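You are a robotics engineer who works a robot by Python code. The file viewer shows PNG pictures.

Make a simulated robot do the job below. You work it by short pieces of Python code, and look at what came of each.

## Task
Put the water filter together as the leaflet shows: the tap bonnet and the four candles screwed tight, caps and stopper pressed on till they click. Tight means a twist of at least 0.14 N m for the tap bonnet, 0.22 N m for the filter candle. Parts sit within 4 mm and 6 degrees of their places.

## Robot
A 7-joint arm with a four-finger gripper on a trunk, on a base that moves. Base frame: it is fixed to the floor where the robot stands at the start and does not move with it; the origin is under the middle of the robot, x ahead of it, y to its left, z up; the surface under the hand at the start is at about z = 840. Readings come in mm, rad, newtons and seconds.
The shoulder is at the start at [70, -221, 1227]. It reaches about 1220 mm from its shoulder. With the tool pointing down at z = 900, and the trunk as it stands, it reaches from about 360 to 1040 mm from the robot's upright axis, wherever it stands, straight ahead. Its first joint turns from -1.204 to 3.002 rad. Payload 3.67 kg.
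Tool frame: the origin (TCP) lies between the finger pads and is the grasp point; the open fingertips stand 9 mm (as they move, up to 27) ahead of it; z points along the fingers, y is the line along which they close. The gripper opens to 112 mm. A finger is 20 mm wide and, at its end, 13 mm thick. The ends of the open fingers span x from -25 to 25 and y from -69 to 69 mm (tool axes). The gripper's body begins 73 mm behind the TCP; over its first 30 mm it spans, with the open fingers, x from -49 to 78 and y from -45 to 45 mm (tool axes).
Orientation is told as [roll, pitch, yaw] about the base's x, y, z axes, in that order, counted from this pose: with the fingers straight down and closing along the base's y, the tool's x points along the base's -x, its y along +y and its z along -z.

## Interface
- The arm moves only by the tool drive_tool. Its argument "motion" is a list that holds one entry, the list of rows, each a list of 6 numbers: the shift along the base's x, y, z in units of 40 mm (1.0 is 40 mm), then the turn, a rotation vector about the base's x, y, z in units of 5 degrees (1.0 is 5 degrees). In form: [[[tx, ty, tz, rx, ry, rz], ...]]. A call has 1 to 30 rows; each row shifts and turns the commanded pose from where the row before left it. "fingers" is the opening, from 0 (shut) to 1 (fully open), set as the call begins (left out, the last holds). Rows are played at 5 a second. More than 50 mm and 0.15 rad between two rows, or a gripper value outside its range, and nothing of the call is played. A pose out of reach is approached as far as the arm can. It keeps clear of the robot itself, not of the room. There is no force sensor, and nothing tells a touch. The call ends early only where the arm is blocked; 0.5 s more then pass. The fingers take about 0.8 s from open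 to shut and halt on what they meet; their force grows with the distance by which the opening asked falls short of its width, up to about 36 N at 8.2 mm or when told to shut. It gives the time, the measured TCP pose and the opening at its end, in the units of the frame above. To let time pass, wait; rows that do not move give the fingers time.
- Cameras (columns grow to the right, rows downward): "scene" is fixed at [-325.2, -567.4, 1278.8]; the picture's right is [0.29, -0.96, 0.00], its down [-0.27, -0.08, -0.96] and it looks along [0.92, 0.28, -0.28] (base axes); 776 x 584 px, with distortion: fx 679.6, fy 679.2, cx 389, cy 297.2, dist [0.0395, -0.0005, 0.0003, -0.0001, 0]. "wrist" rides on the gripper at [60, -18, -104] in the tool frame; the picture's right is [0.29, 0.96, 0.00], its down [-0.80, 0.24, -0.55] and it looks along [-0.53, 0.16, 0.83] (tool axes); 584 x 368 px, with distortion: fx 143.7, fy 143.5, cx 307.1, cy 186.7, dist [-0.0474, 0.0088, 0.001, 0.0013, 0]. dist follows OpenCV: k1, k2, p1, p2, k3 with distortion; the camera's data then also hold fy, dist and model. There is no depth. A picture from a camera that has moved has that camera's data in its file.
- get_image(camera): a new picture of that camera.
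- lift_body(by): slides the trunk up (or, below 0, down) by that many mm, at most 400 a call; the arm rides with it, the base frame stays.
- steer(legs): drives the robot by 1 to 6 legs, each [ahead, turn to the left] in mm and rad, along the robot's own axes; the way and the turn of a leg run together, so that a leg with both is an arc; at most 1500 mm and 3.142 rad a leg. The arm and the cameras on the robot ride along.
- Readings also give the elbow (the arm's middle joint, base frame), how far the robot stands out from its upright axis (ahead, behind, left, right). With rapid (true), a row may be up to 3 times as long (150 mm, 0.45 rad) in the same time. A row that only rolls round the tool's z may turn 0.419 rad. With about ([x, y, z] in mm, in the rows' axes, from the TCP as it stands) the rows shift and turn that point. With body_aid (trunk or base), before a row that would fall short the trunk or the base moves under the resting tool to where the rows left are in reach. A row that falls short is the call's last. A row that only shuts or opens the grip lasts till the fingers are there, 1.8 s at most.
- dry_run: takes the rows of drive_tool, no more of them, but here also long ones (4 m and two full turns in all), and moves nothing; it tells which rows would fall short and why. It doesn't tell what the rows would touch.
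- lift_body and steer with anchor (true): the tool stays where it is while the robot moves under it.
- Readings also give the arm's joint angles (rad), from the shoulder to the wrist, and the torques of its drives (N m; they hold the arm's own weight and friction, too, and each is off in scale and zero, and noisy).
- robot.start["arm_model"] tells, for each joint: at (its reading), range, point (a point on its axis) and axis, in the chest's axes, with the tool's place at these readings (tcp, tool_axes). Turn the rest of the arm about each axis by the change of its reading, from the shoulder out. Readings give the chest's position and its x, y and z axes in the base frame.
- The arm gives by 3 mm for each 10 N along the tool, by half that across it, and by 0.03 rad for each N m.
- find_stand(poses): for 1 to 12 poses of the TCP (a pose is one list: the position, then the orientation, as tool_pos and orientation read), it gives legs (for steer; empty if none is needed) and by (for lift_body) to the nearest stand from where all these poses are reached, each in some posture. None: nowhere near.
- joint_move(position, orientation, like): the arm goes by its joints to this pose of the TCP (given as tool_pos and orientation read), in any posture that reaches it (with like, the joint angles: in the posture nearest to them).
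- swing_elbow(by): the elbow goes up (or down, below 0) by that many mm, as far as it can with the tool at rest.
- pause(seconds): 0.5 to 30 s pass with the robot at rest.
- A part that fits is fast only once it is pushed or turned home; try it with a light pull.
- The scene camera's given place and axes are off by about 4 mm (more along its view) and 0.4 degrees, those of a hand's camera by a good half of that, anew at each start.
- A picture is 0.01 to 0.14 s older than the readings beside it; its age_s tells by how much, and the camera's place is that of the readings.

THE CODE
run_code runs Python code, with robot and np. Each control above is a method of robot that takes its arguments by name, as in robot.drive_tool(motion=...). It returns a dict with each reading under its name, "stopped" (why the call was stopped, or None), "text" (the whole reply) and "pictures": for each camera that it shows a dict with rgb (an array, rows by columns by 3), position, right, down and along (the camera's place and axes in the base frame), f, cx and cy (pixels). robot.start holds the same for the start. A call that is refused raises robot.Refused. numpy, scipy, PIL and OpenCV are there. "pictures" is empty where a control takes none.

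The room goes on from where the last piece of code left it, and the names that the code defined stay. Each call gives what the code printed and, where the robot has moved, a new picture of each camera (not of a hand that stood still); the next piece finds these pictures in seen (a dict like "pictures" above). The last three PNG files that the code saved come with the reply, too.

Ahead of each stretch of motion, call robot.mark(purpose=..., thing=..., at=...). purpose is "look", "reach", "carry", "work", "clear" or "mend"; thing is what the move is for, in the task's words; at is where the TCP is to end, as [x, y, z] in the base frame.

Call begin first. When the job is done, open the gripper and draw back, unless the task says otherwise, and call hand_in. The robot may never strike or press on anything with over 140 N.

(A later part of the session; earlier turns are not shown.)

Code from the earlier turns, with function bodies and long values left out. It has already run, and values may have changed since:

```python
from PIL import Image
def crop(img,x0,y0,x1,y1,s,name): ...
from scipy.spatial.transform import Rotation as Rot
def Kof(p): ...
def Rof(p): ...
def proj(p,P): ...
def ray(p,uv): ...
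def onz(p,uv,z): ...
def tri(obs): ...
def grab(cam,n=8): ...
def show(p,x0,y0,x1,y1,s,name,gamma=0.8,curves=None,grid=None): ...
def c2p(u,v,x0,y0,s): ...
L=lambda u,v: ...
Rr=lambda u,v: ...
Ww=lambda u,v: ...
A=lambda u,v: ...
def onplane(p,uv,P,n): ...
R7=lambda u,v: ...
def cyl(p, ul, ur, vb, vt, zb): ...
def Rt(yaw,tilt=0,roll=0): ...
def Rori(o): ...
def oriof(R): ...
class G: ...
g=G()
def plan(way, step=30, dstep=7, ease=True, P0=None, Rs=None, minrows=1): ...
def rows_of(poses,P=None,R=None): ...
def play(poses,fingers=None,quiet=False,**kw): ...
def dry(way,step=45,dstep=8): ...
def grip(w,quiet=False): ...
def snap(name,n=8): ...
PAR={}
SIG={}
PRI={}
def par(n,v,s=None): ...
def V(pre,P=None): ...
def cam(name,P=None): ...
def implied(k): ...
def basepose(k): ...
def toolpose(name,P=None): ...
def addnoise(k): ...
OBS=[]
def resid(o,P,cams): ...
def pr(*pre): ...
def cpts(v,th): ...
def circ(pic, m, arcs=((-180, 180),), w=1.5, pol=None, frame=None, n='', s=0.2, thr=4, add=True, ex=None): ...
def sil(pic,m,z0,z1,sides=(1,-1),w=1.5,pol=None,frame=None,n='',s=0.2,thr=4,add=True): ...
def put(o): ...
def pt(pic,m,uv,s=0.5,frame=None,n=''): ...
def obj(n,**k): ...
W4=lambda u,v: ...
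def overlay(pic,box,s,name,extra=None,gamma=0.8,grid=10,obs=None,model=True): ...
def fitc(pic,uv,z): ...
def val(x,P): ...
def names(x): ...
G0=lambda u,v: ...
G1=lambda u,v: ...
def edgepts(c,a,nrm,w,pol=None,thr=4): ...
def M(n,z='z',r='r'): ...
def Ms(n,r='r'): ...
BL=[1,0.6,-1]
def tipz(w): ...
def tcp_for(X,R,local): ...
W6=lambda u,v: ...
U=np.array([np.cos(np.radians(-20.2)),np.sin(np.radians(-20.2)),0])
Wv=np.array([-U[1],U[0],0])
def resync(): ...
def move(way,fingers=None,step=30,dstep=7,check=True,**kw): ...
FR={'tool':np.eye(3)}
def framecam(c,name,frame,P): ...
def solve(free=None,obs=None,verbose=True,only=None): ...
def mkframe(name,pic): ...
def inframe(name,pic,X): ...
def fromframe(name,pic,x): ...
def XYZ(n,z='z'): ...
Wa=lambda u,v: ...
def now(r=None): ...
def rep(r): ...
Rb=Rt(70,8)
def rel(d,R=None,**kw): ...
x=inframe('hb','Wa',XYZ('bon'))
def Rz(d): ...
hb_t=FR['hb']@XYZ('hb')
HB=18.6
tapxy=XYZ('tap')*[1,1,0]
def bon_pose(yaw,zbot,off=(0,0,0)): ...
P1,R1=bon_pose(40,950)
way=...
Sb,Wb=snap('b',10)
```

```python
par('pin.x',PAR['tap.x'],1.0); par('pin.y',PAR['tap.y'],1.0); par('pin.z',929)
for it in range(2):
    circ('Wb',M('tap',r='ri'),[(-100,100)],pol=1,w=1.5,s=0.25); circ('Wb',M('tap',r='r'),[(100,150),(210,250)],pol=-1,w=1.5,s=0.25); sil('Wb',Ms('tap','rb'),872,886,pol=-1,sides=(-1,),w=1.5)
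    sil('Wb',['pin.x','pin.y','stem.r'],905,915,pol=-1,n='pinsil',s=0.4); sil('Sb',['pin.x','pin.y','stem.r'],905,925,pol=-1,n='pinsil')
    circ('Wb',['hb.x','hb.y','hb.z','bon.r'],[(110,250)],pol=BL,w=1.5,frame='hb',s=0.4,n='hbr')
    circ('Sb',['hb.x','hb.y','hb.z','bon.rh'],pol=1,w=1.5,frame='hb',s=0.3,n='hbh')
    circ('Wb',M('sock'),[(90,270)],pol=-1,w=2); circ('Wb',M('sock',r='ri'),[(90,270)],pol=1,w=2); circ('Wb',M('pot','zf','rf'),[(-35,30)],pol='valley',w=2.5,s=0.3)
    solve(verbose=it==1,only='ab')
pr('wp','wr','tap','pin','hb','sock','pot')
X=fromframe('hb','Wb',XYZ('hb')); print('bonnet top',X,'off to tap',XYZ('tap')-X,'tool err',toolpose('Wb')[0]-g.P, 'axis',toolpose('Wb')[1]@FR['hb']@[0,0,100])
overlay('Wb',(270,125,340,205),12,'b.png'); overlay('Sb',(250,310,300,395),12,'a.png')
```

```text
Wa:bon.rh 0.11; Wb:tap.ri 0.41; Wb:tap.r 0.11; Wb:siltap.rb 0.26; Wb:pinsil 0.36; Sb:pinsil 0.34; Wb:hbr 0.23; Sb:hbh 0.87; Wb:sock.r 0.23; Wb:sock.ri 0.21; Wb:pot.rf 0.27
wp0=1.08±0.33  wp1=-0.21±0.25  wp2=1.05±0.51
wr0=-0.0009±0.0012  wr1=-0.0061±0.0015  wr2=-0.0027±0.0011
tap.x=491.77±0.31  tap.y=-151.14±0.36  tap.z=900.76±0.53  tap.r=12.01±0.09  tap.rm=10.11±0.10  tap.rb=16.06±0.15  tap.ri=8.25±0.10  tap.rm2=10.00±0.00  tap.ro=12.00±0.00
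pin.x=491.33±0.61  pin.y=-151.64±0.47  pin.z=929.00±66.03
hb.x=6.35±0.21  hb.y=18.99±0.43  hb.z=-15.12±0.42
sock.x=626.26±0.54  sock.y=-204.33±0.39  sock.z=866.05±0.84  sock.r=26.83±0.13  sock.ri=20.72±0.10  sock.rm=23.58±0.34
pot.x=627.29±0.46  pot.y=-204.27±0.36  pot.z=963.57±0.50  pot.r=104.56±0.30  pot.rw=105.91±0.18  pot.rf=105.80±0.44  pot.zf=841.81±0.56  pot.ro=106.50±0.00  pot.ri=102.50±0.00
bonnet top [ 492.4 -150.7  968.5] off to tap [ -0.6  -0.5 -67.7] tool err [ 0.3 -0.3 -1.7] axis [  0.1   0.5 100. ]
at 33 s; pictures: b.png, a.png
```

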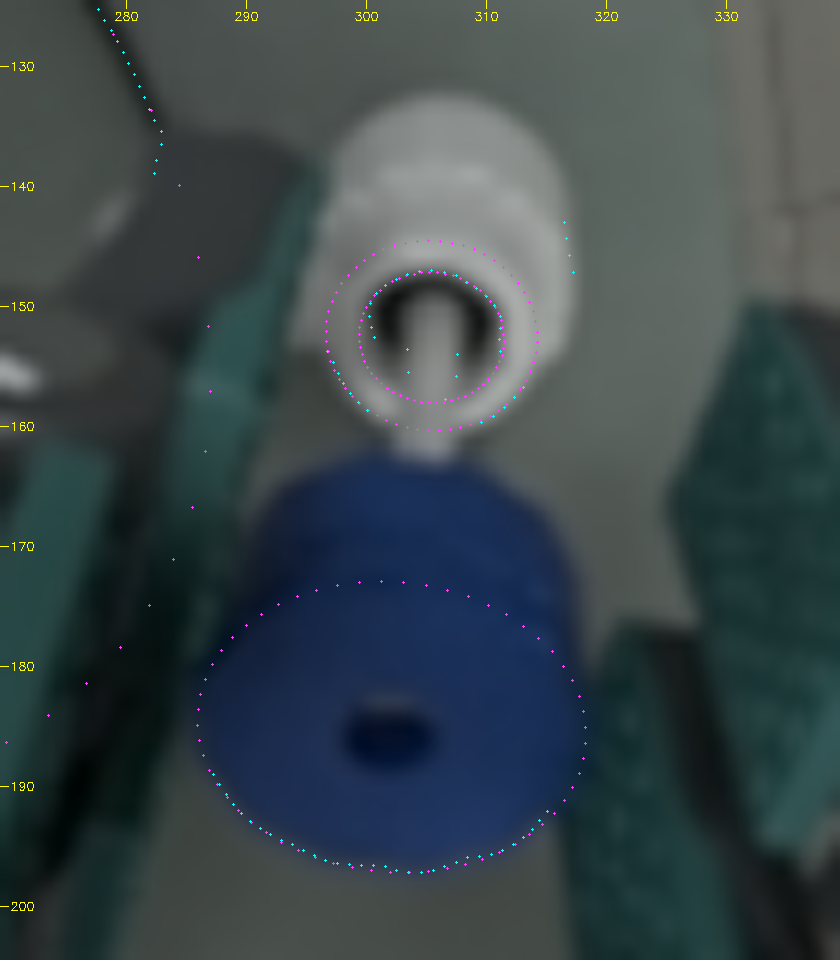

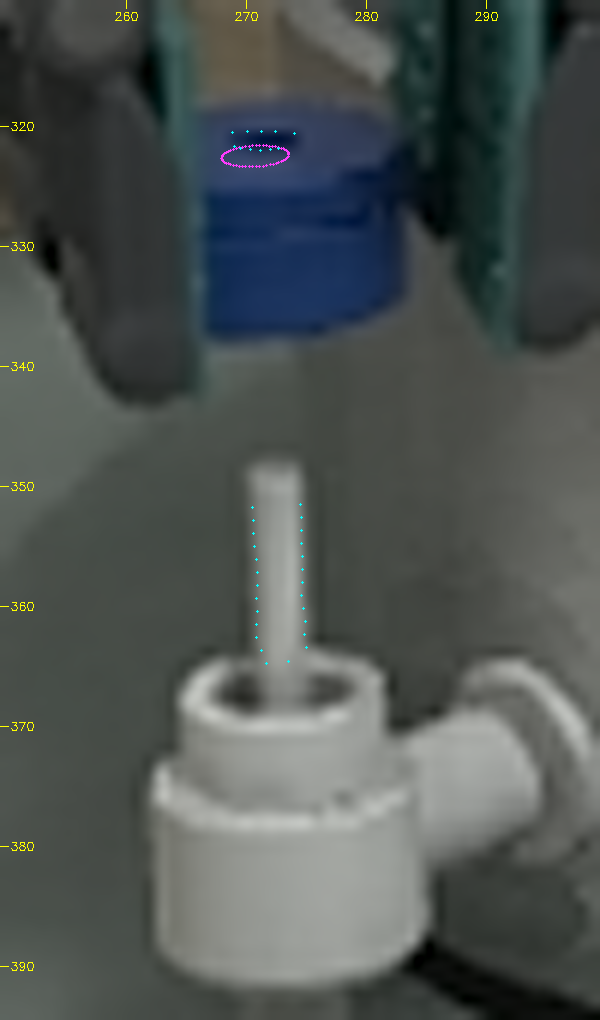

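```python
OBS[:]=[o for o in OBS if o['n']!='hbh']
Sx=lambda u,v:c2p(u,v,235,300,10)
SIG['hb.z']=1.0
pt('Sb','hb',Sx(372,215),0.25,'hb','hbh')
par('kn.y34',29.7,0.7); par('kn.z34',-22.2,1.0)
pt('Sb',['kn.x','kn.y34','kn.z34'],Sx(227,115),0.25,'tool','kp'); pt('Sb',['kn.x','-kn.y34','kn.z34'],Sx(661,63),0.25,'tool','km')
Wx=lambda u,v:c2p(u,v,240,100,8)
pt('Wb',['kn.x','-kn.y34','kn.z34'],Wx(255,428),0.6,'tool','km')
solve(only='ab')
pr('wp','wr','sp','sr','kn','tap','pin','hb','zb','bon')
X=fromframe('hb','Wb',XYZ('hb')); print('bonnet top',X,'off to tap',XYZ('tap')-X,'tool err',toolpose('Wb')[0]-g.P, 'axis',toolpose('Wb')[1]@FR['hb']@[0,0,100])
for o in OBS:
    if o['pic']=='Sb' and o['t']=='pt': print(o['n'],np.round(resid(o,PAR,{'Sb':cam('Sb')})*o['s'],2).tolist())
```

```text
Wa:bon.rh 0.11; Wb:tap.ri 0.40; Wb:tap.r 0.10; Wb:siltap.rb 0.25; Wb:pinsil 0.35; Sb:pinsil 0.34; Wb:hbr 0.36; Wb:sock.r 0.23; Wb:sock.ri 0.20; Wb:pot.rf 0.27; Sb:hbh 0.19; Sb:kp 0.03; Sb:km 0.06; Wb:km 0.29
wp0=1.03±0.33  wp1=-0.32±0.23  wp2=1.85±0.52
wr0=-0.0014±0.0011  wr1=-0.0060±0.0015  wr2=-0.0026±0.0011
sp0=-4.80±0.92  sp1=-1.95±1.45  sp2=1.72±1.22
sr0=-0.0061±0.0009  sr1=0.0077±0.0010  sr2=-0.0020±0.0013
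kn.x=25.79±0.37  kn.y=68.94±0.21  kn.z=-39.62±0.55  kn.y34=29.51±0.20  kn.z34=-22.32±0.56
tap.x=491.96±0.31  tap.y=-150.75±0.36  tap.z=899.53±0.57  tap.r=12.05±0.10  tap.rm=10.13±0.10  tap.rb=16.10±0.15  tap.ri=8.27±0.10  tap.rm2=10.00±0.00  tap.ro=12.00±0.00
pin.x=491.40±0.59  pin.y=-151.31±0.46  pin.z=929.00±66.03
hb.x=6.24±0.20  hb.y=17.41±0.50  hb.z=-14.04±0.58
zb=846.85±0.59
bon.x=798.09±0.38  bon.y=-555.89±0.40  bon.z=865.59±0.78  bon.r=16.31±0.10  bon.rh=3.85±0.05
bonnet top [ 491.4 -152.1  969.9] off to tap [  0.6   1.3 -70.4] tool err [ 0.2 -0.4 -1.3] axis [  0.2   0.5 100. ]
hbh [-0.26, 0.07]
kp [-0.04, -0.01]
km [-0.02, 0.09]
at 33 s; pictures: none, as the robot has not moved
```

```python
def center2d(pic,m,frame=None,arcs=((-180,180),),pol=None,w=1.5,z=None,thr=4):
    # fit x,y,r of a level circle in one picture, return the picture point of its centre
    v=[val(x,PAR) for x in m]; obj('tmp',x=v[0],y=v[1],z=v[2],r=v[3])
    for it in range(3):
        o=circ(pic,M('tmp'),arcs,w=w,pol=pol,frame=frame,add=False,thr=thr); solve(free=['tmp.x','tmp.y','tmp.r'],obs=[o],verbose=False)
    c=framecam(cam(pic),pic,frame,PAR); return proj(c,[XYZ('tmp')])[0],PAR['tmp.r']
ts,r1=center2d('S8',M('tap',r='rm'),pol='ridge',arcs=[(-160,160)]); ts0,r0=center2d('S0',M('tap',r='rm'),pol='ridge'); tsb,_=center2d('Sb',M('tap',r='rm'),pol='ridge',arcs=[(-160,160)])
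tw,r2=center2d('Wb',M('tap',r='rm'),pol='ridge',arcs=[(-150,150)])
hw,r3=center2d('Wa',['hb.x','hb.y','hb.z','bon.rh'],'hb',pol=1)
hw2,r4=center2d('Wb',['hb.x','hb.y','hb.z','bon.rh'],'hb',pol=1)
print(ts,ts0,tsb,r1,r0,tw,r2,hw,r3,hw2,r4,Sx(372,215))
Tt,e1=tri([(cam('Sb'),tsb),(cam('Wb'),tw)]); Th,e2=tri([(cam('Sb'),Sx(372,215)),(cam('Wb'),hw)]); print(Tt,e1,Th,e2,Tt-Th)
show(Sb,258,312,290,342,30,'a.png',grid=5); show(Wb,282,158,324,202,22,'b.png',grid=5,gamma=0.6)
```

```text
[273.2 367.1] [273.2 367.2] [273.1 367.2] 10.365523642948496 10.271924592936285 [305.7 152.8] 10.000082157551864 [302.1 186. ] 3.8555609579697347 [301.9 186.2] 3.5842463758307015 (271.75, 321.05)
[ 491.7 -150.8  899.8] [0.16, 0.16] [ 491.3 -152.4  970.2] [0.18, 0.18] [  0.4   1.5 -70.4]
at 33 s; pictures: a.png, b.png
```

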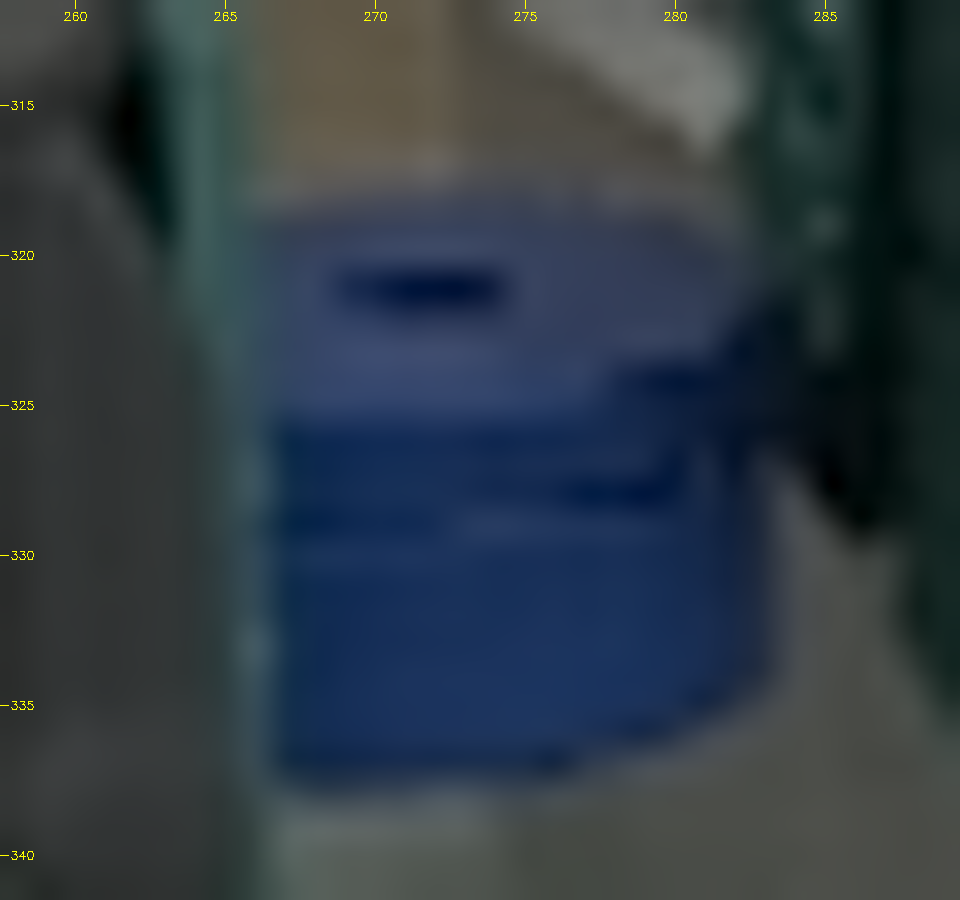

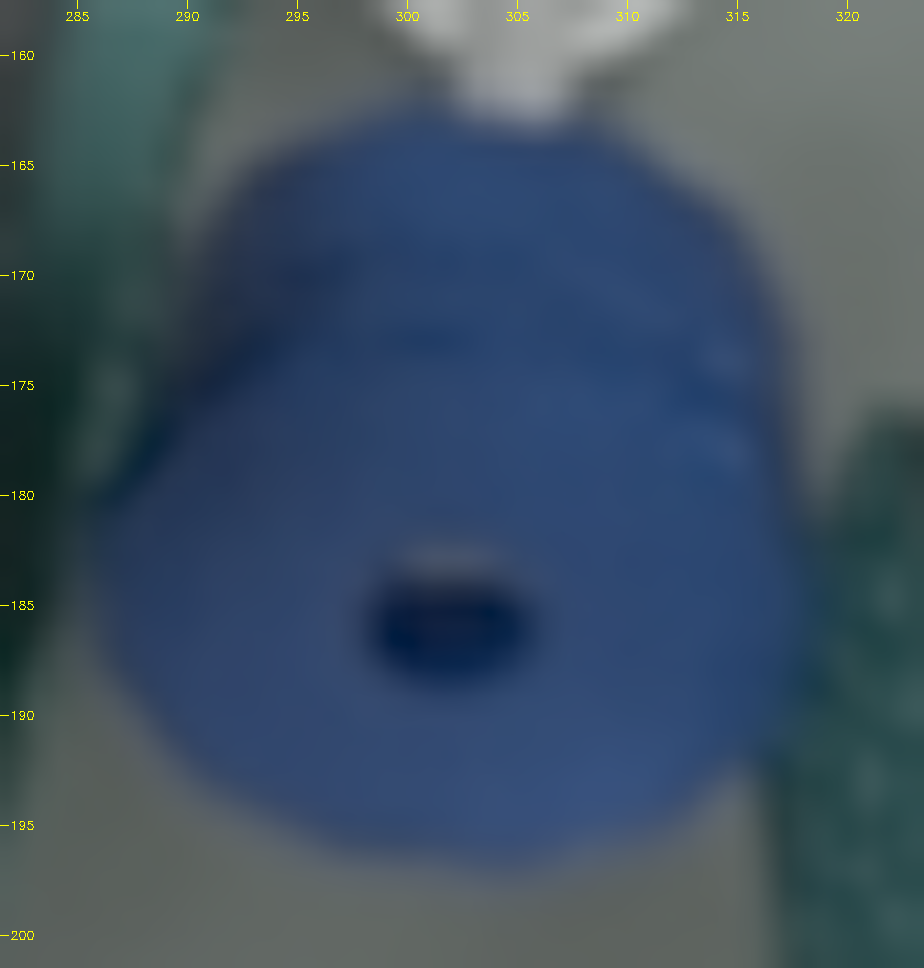

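```python
Pc=g.P+[0.2,1.1,0]
r=move([(Pc+[0,0,-30],R1)],step=15,quiet=True) if False else play(plan([(Pc+[0,0,-8],R1),(Pc+[0,0,-32],R1)],step=14,ease=False)+[(Pc+[0,0,-36.5],R1),(Pc+[0,0,-40.5],R1)])
Sc,Wc=snap('c',6)
a=show(Sc,250,325,300,395,12,None,grid=10); b=show(Wc,275,140,335,210,12,None,gamma=0.6,grid=10); Image.fromarray(np.hstack([a,b])).save('a.png')
```

```text
t 34.0 pos [ 478.  -163.6  942.7] err [ 0.8 -1.2 -2.2] rot err [0.17, 0.18, 0.33] open 34.0 stopped None
   q [2.302, -0.199, 0.003, 2.428, -0.693, 0.328, 0.134] tq [32.0, 3.88, -1.23, 2.42, 0.11, 0.58, -0.05] elbow [472.2, -119.8, 1636.6] chest z 1326.2
at 34 s; pictures: scene, wrist, a.png
```

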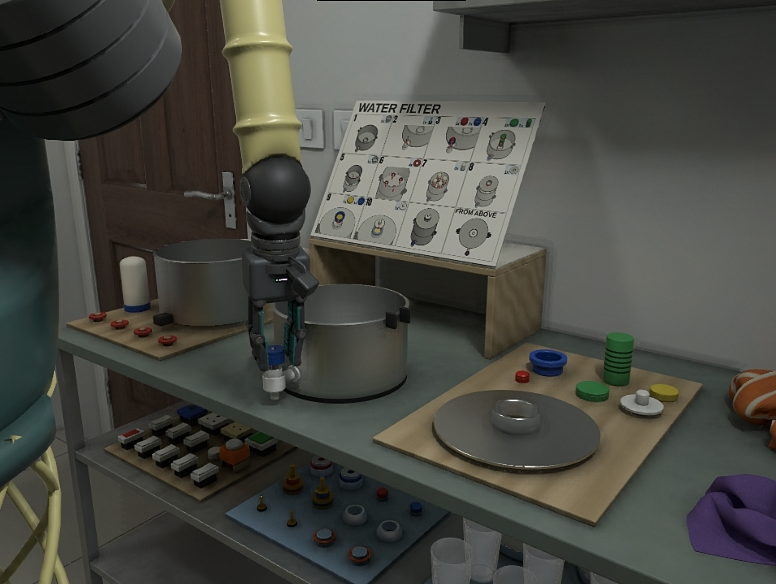

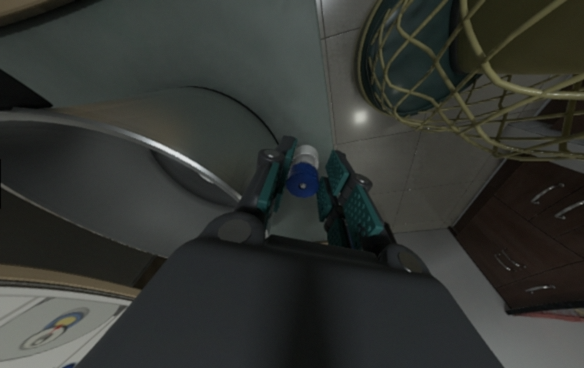

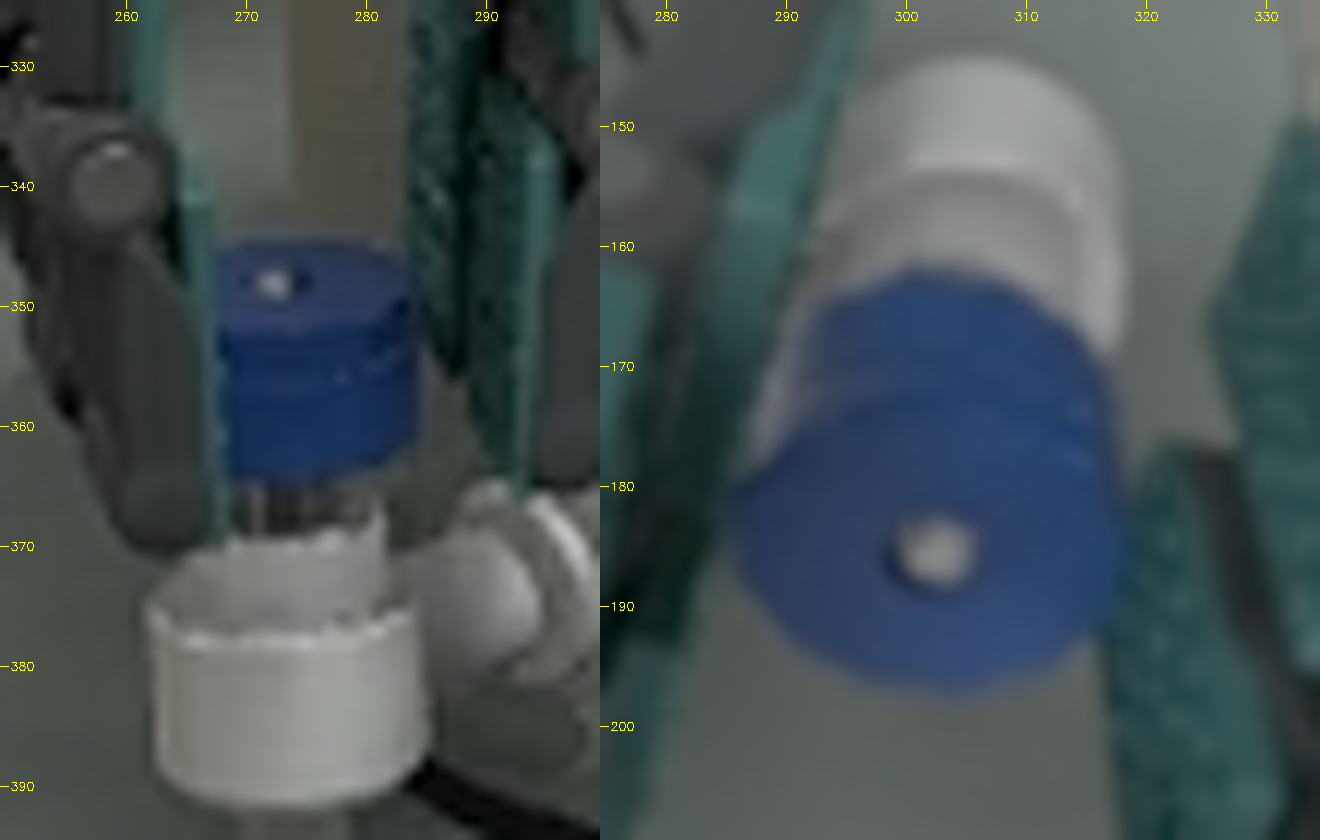

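```python
def err(): 
    P,R=now(); return P-g.P
Pc=g.P+[-0.3,0.5,0]
for dz in (-13,-17,-21):
    r=move([(Pc+[0,0,dz],R1)],step=7)
    if err()[2]>-0.3: break
Sd,Wd=snap('d',6)
a=show(Sd,250,325,300,395,12,None,grid=10); b=show(Wd,275,140,335,210,12,None,gamma=0.6,grid=10); Image.fromarray(np.hstack([a,b])).save('a.png')
```

```text
t 34.7 pos [ 477.3 -163.5  929.6] err [ 0.3 -1.5 -2.2] rot err [0.37, 0.19, 0.32] open 34.0 stopped None
   q [2.267, -0.216, -0.007, 2.417, -0.677, 0.356, 0.127] tq [32.7, 4.5, -0.32, 1.86, -0.04, 0.37, 0.14] elbow [483.3, -110.3, 1624.1] chest z 1326.2
t 35.2 pos [ 477.6 -163.6  928.7] err [ 0.6 -1.7  0.8] rot err [0.33, 0.12, 0.34] open 34.0 stopped None
   q [2.264, -0.22, -0.009, 2.417, -0.674, 0.361, 0.126] tq [28.79, 4.27, -1.09, 1.06, 0.1, 0.43, -0.02] elbow [481.8, -108.2, 1621.7] chest z 1327.4
at 35 s; pictures: scene, wrist, a.png
```

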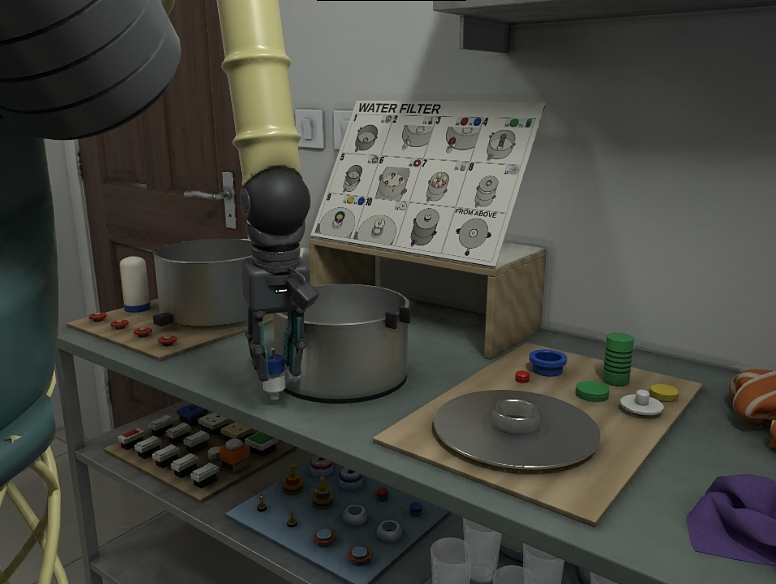

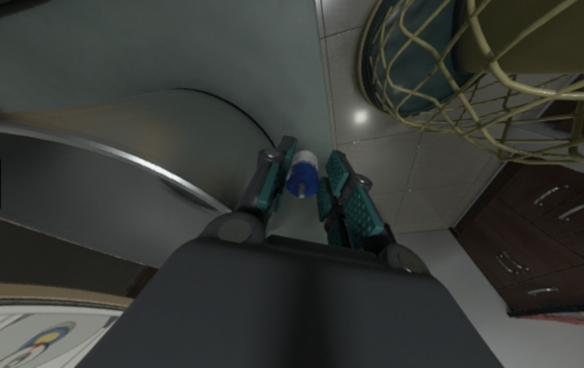

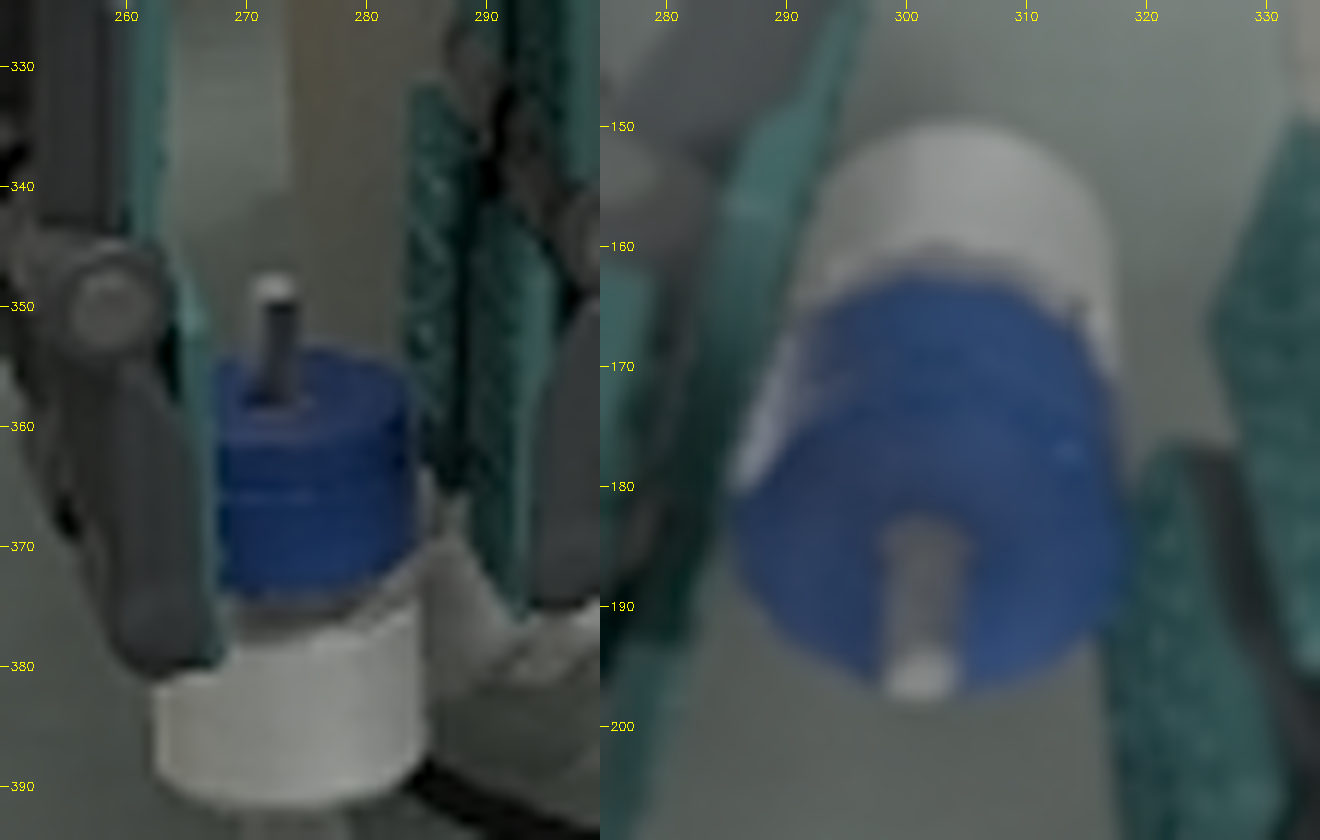

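```python
hb_t=FR['hb']@XYZ('hb'); print(hb_t)
def arc(axis,deg,dz=0,dstep=7.5,P0=None,Rs=None,ease=True):
    P0=g.P if P0 is None else P0; Rs=g.R if Rs is None else Rs
    n=max(1,int(np.ceil(abs(deg)/dstep-1e-6))); w=np.ones(n)
    if ease and n>3: w=np.r_[0.5,np.ones(n-1),0.5]
    s=np.cumsum(w)/w.sum(); ax=np.array([axis[0],axis[1],0.])
    return [(ax+Rz(deg*f)@(P0-ax)+[0,0,dz*f],Rz(deg*f)@Rs) for f in s]
ax_b=g.P+g.R@hb_t+[0,-0.4,0]; print(ax_b)
robot.mark(purpose='work',thing='tap bonnet',at=list(map(float,arc(ax_b,-122)[-1][0])))
def both(name,sb,wb,s=12):
    S,W=snap(name,6); a=show(S,*sb,s,None,grid=10); b=show(W,*wb,s,None,gamma=0.6,grid=10); h=max(a.shape[0],b.shape[0])
    pad=lambda x:np.pad(x,((0,h-x.shape[0]),(0,0),(0,0))); Image.fromarray(np.hstack([pad(a),pad(b)])).save('a.png'); return S,W
r=play(arc(ax_b,-122,-1.0))
P,R=now(); print('bonnet top',P+R@hb_t)
Se,We=both('e',(245,325,305,395),(275,140,335,210))
```

```text
[-16.3  -0.2  16.5]
[ 491.2 -150.6  913.7]
t 39.2 pos [ 488.5 -131.4  927.9] err [-0.7  1.2  1.1] rot err [-0.08, -0.43, 0.28] open 34.0 stopped None
   q [2.297, -0.323, 0.133, 2.325, 0.595, 0.058, 1.164] tq [28.91, 7.29, -4.18, 1.69, 0.06, 1.17, -0.02] elbow [463.1, -52.2, 1627.3] chest z 1327.2
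bonnet top [ 491.1 -149.7  913.8]
at 39 s; pictures: scene, wrist, a.png
```

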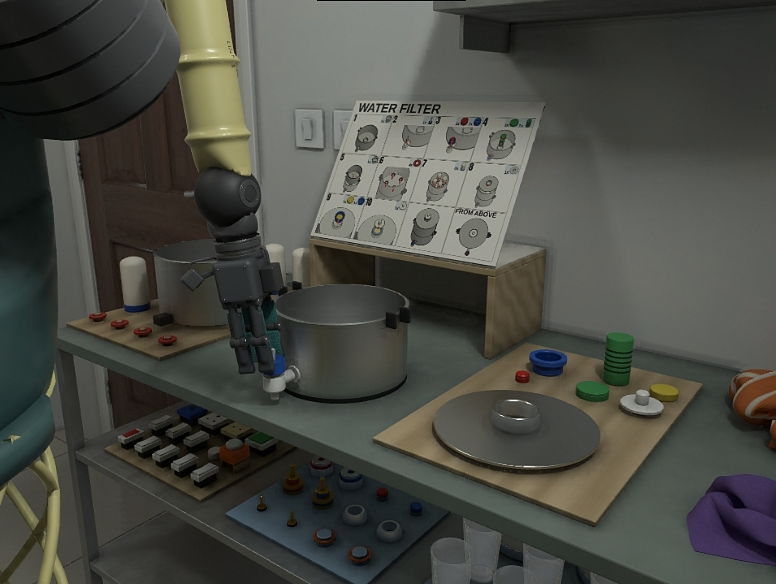

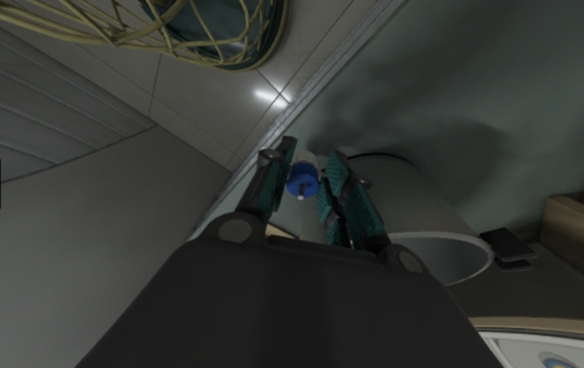

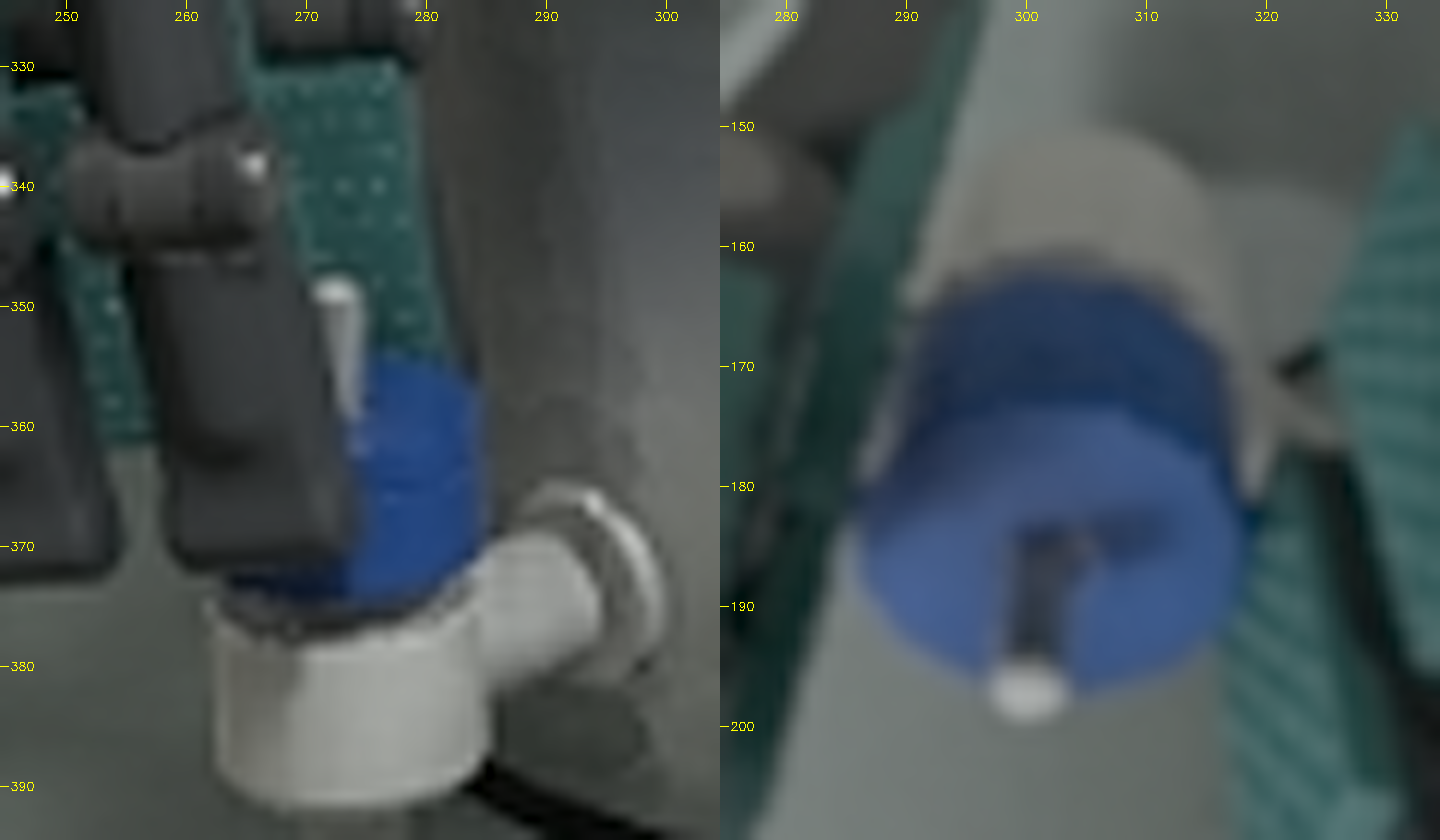

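```python
def stroke(ax,deg,wo,wc,dz,back_dz=0,dstep=7.5,back=None):
    grip(wo,quiet=True); play(arc(ax,deg if back is None else back,back_dz,dstep=8.4),quiet=True); r=grip(wc,quiet=True); o=r['opening']
    r=play(arc(ax,-deg,dz,dstep=dstep)); return r
r=stroke(ax_b,120,40,20,-1.8,back_dz=1.0)
P,R=now(); print('hand axis pt',P+R@hb_t)
Sf,Wf=both('f',(245,325,305,395),(275,140,335,210))
```

```text
t 48.1 pos [ 488.4 -131.7  925. ] err [-0.8  0.8 -1. ] rot err [0.15, -0.17, 0.07] open 33.3 stopped None
   q [2.286, -0.314, 0.131, 2.321, 0.602, 0.059, 1.152] tq [29.95, 6.03, -3.16, 1.46, 0.28, 0.34, 0.07] elbow [466.2, -54.8, 1623.2] chest z 1327.4
hand axis pt [ 490.8 -149.9  910.9]
at 48 s; pictures: scene, wrist, a.png
```

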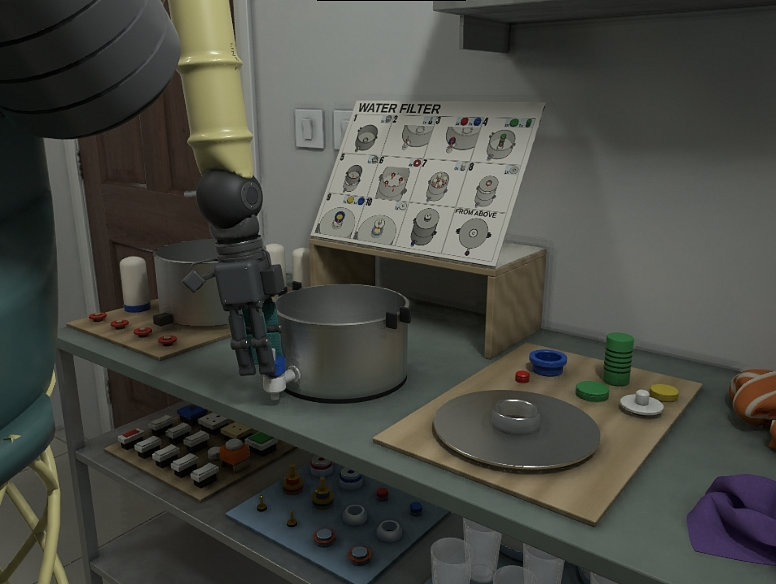

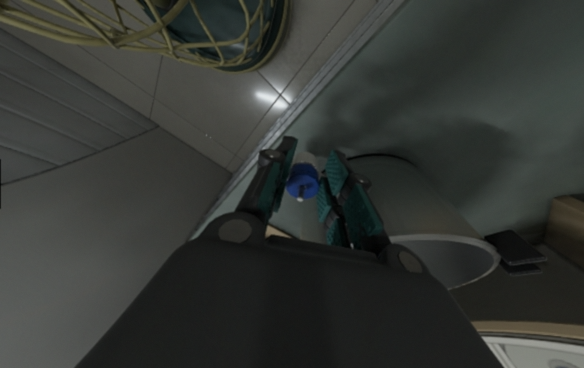

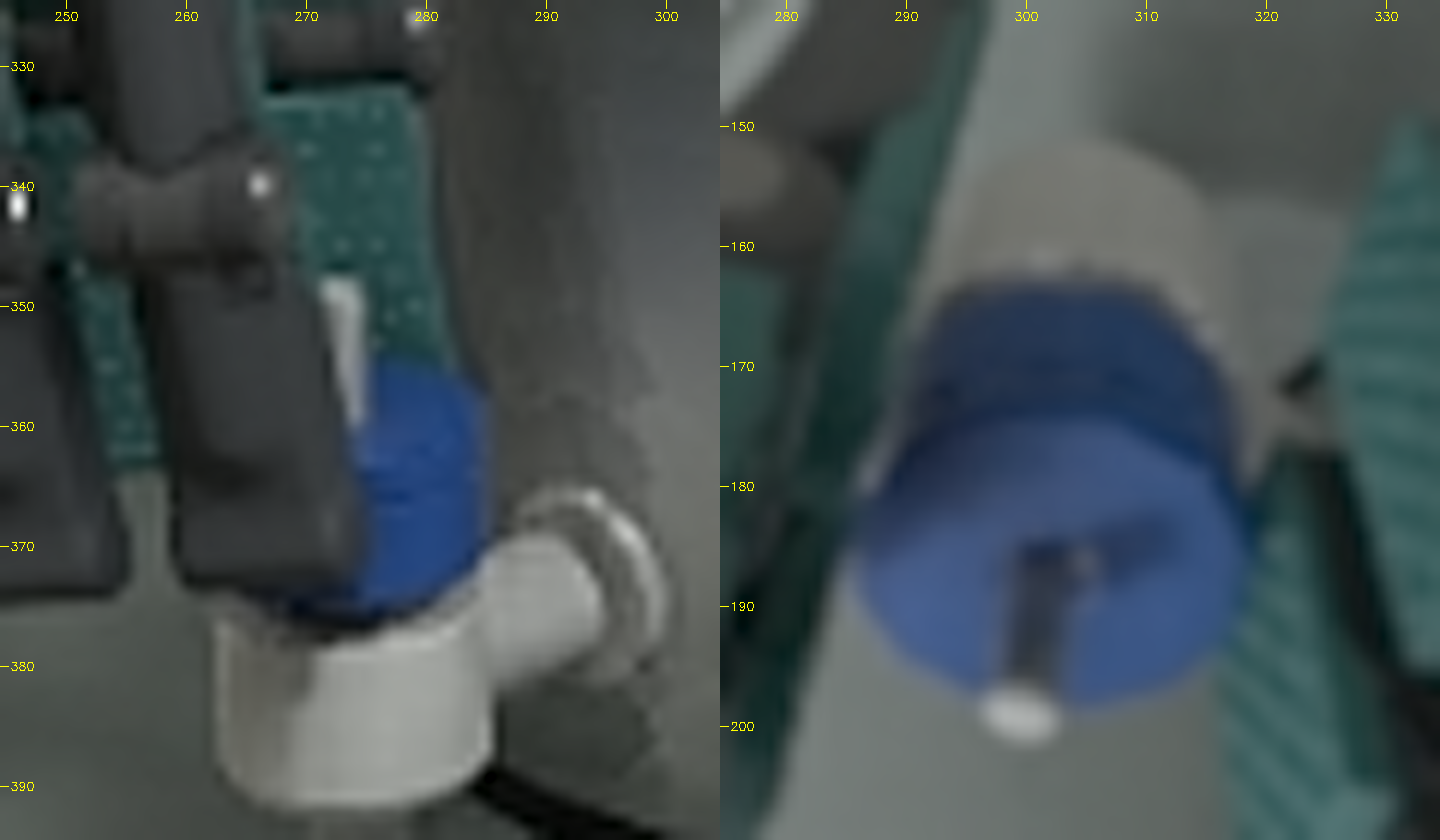

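```python
def twist(r=None):
    r=g.last if r is None else r
    P,R=now(r); e=np.degrees(Rot.from_matrix(R@g.R.T).as_rotvec())
    return r['joint torques'][6],round(float(e[2]),2),(P-g.P).round(1)
def stroke2(ax,deg,wo,wc,pitch,pre=0.8,chunk=40,lim=0.28,back=None,dstep=7.5,regrip=True):
    if regrip:
        grip(wo,quiet=True); play(arc(ax,deg if back is None else back,pre,dstep=8.4),quiet=True); r=grip(wc,quiet=True); print('gripped',r['opening'],twist())
    done=0
    while done<deg-1e-6:
        d=min(chunk,deg-done); r=play(arc(ax,-d,-pitch*d/360-(pre if done==0 and regrip else 0),dstep=dstep,ease=False),quiet=True); done+=d
        t=twist(); print(done,t,r['opening'],r['joint angles'][6],r['stopped'])
        if t[0]>lim or r['stopped']: return True
    return False
tight=stroke2(ax_b,120,40,29,3.0)
Sg,Wg=both('g',(245,325,305,395),(275,140,335,210))
```

```text
gripped 33.5 (-0.1, -0.02, array([-0.7, -2. , -1.5]))
40 (0.11, 0.1, array([-2.2, -1.5, -0.5])) 33.5 0.485 None
80 (0.05, 0.07, array([-1.1, -0.3, -1.5])) 33.5 0.827 None
120 (-0.05, 0.04, array([-0.7,  0.3, -0.2])) 33.3 1.157 None
at 58 s; pictures: scene, wrist, a.png
```

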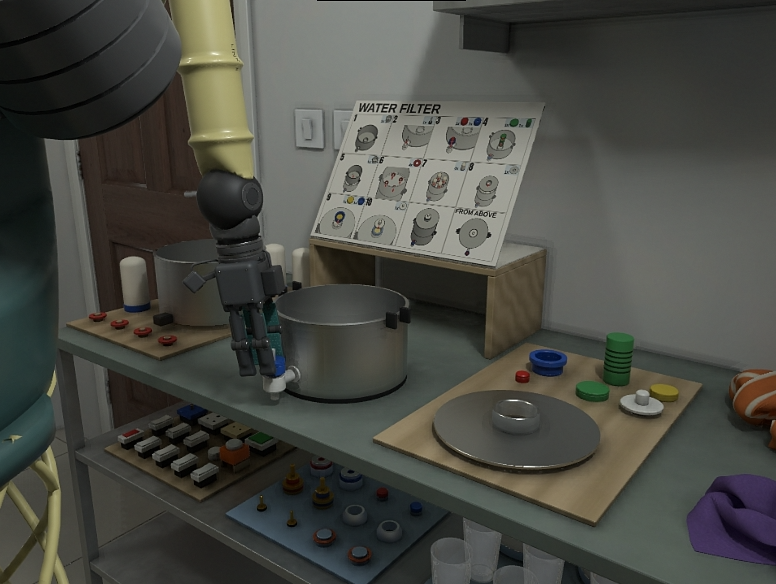

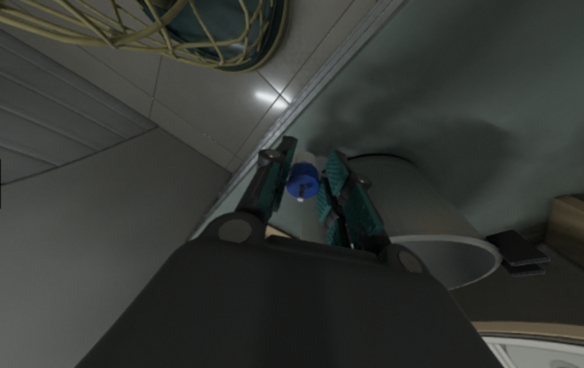

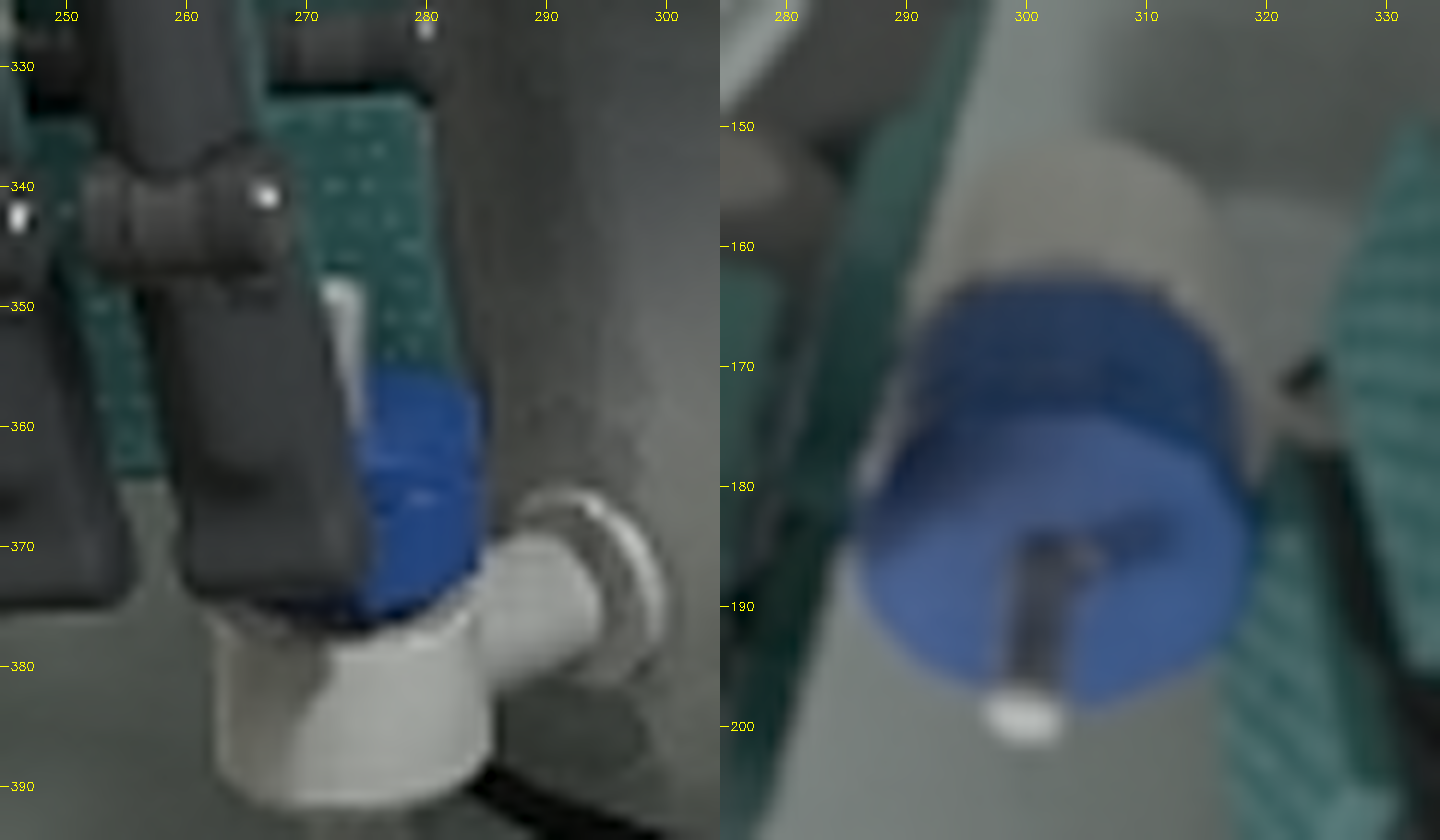

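```python
tight=stroke2(ax_b,120,40,29,2.5,chunk=30)
Sh,Wh=both('h',(245,325,305,395),(275,140,335,210))
```

```text
gripped 34.0 (-0.12, 0.0, array([-1.1, -0.8, -1.7]))
30 (0.04, 0.34, array([-1.3, -1. , -0.4])) 34.0 0.389 None
60 (0.09, 0.24, array([-1.9,  0.6, -0.2])) 34.0 0.651 None
90 (-0.04, -0.04, array([-1.4, -0.5, -0.5])) 34.0 0.906 None
120 (0.04, -0.07, array([-2. ,  0.2, -1.6])) 34.0 1.15 None
at 68 s; pictures: scene, wrist, a.png
```

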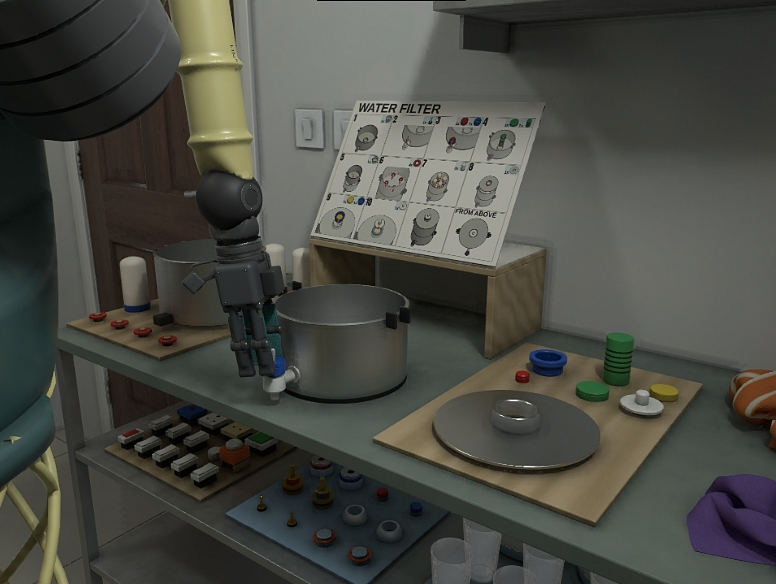

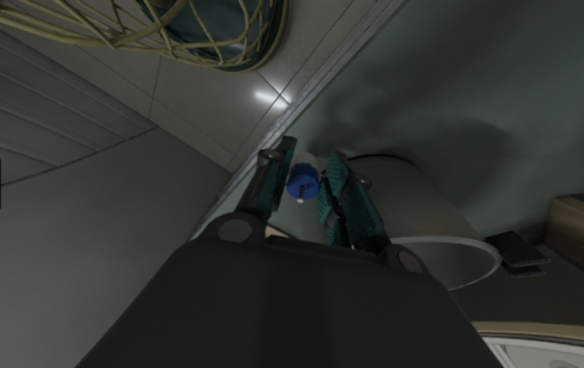

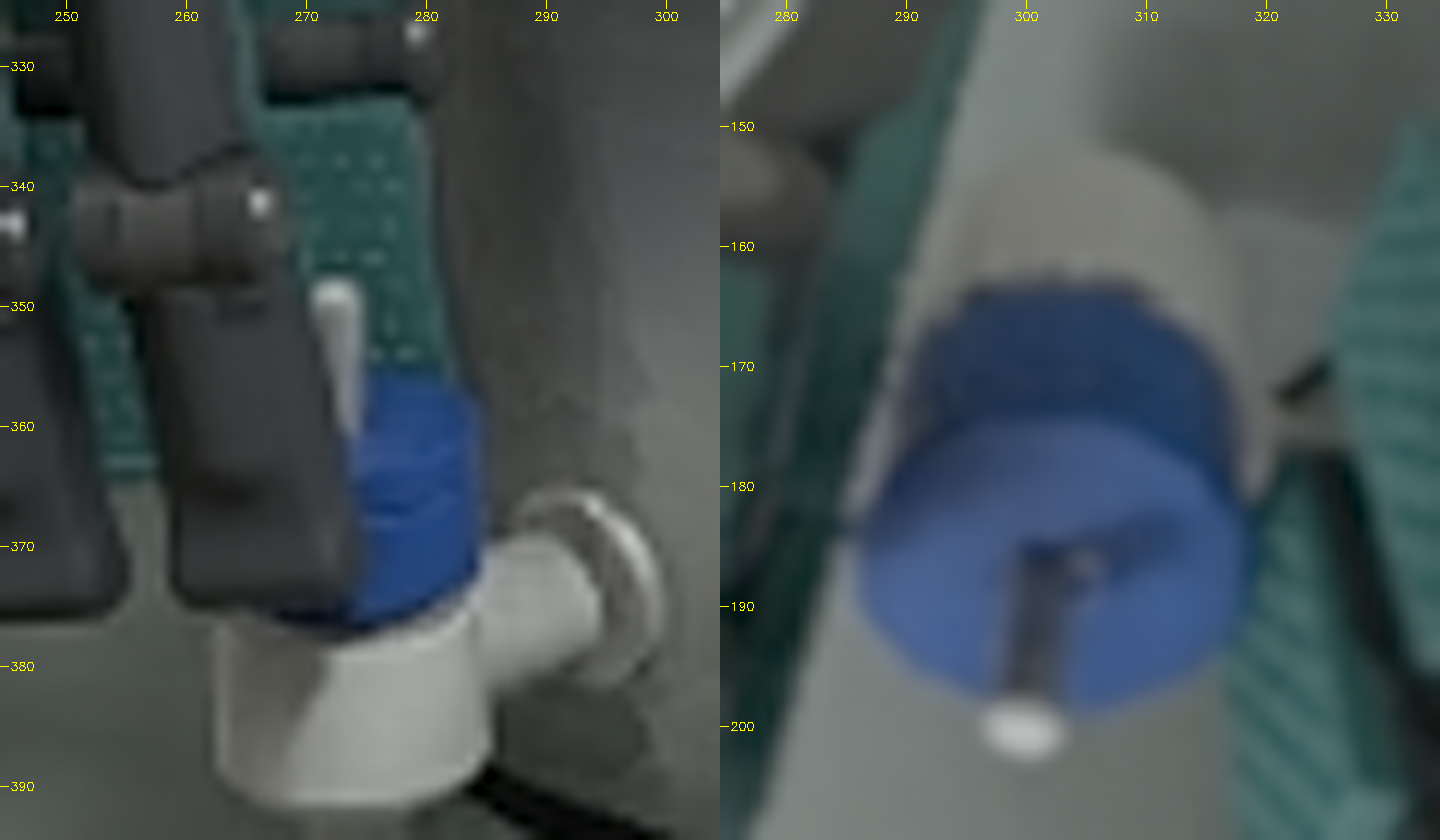

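```python
tight=stroke2(ax_b,120,40,29,2.5,chunk=22.5,lim=0.25)
Si,Wi=both('i',(245,325,305,395),(275,140,335,210))
```

```text
gripped 33.4 (-0.21, -0.17, array([ 0.4, -1.7, -0.7]))
22.5 (0.08, 0.11, array([-1.5, -0.3,  0.2])) 33.4 0.319 None
45.0 (-0.08, -0.13, array([-0.8, -0.9,  0.4])) 33.4 0.515 None
67.5 (0.02, 0.11, array([-1.8,  0.1, -0.5])) 33.4 0.709 None
90.0 (0.07, -0.15, array([-0.6, -0. , -0.1])) 33.4 0.897 None
112.5 (-0.03, -0.1, array([-1.1,  0.5, -0.2])) 33.4 1.082 None
120.0 (-0.08, 0.22, array([-0.3,  0.1, -0.2])) 33.4 1.141 None
at 78 s; pictures: scene, wrist, a.png
```

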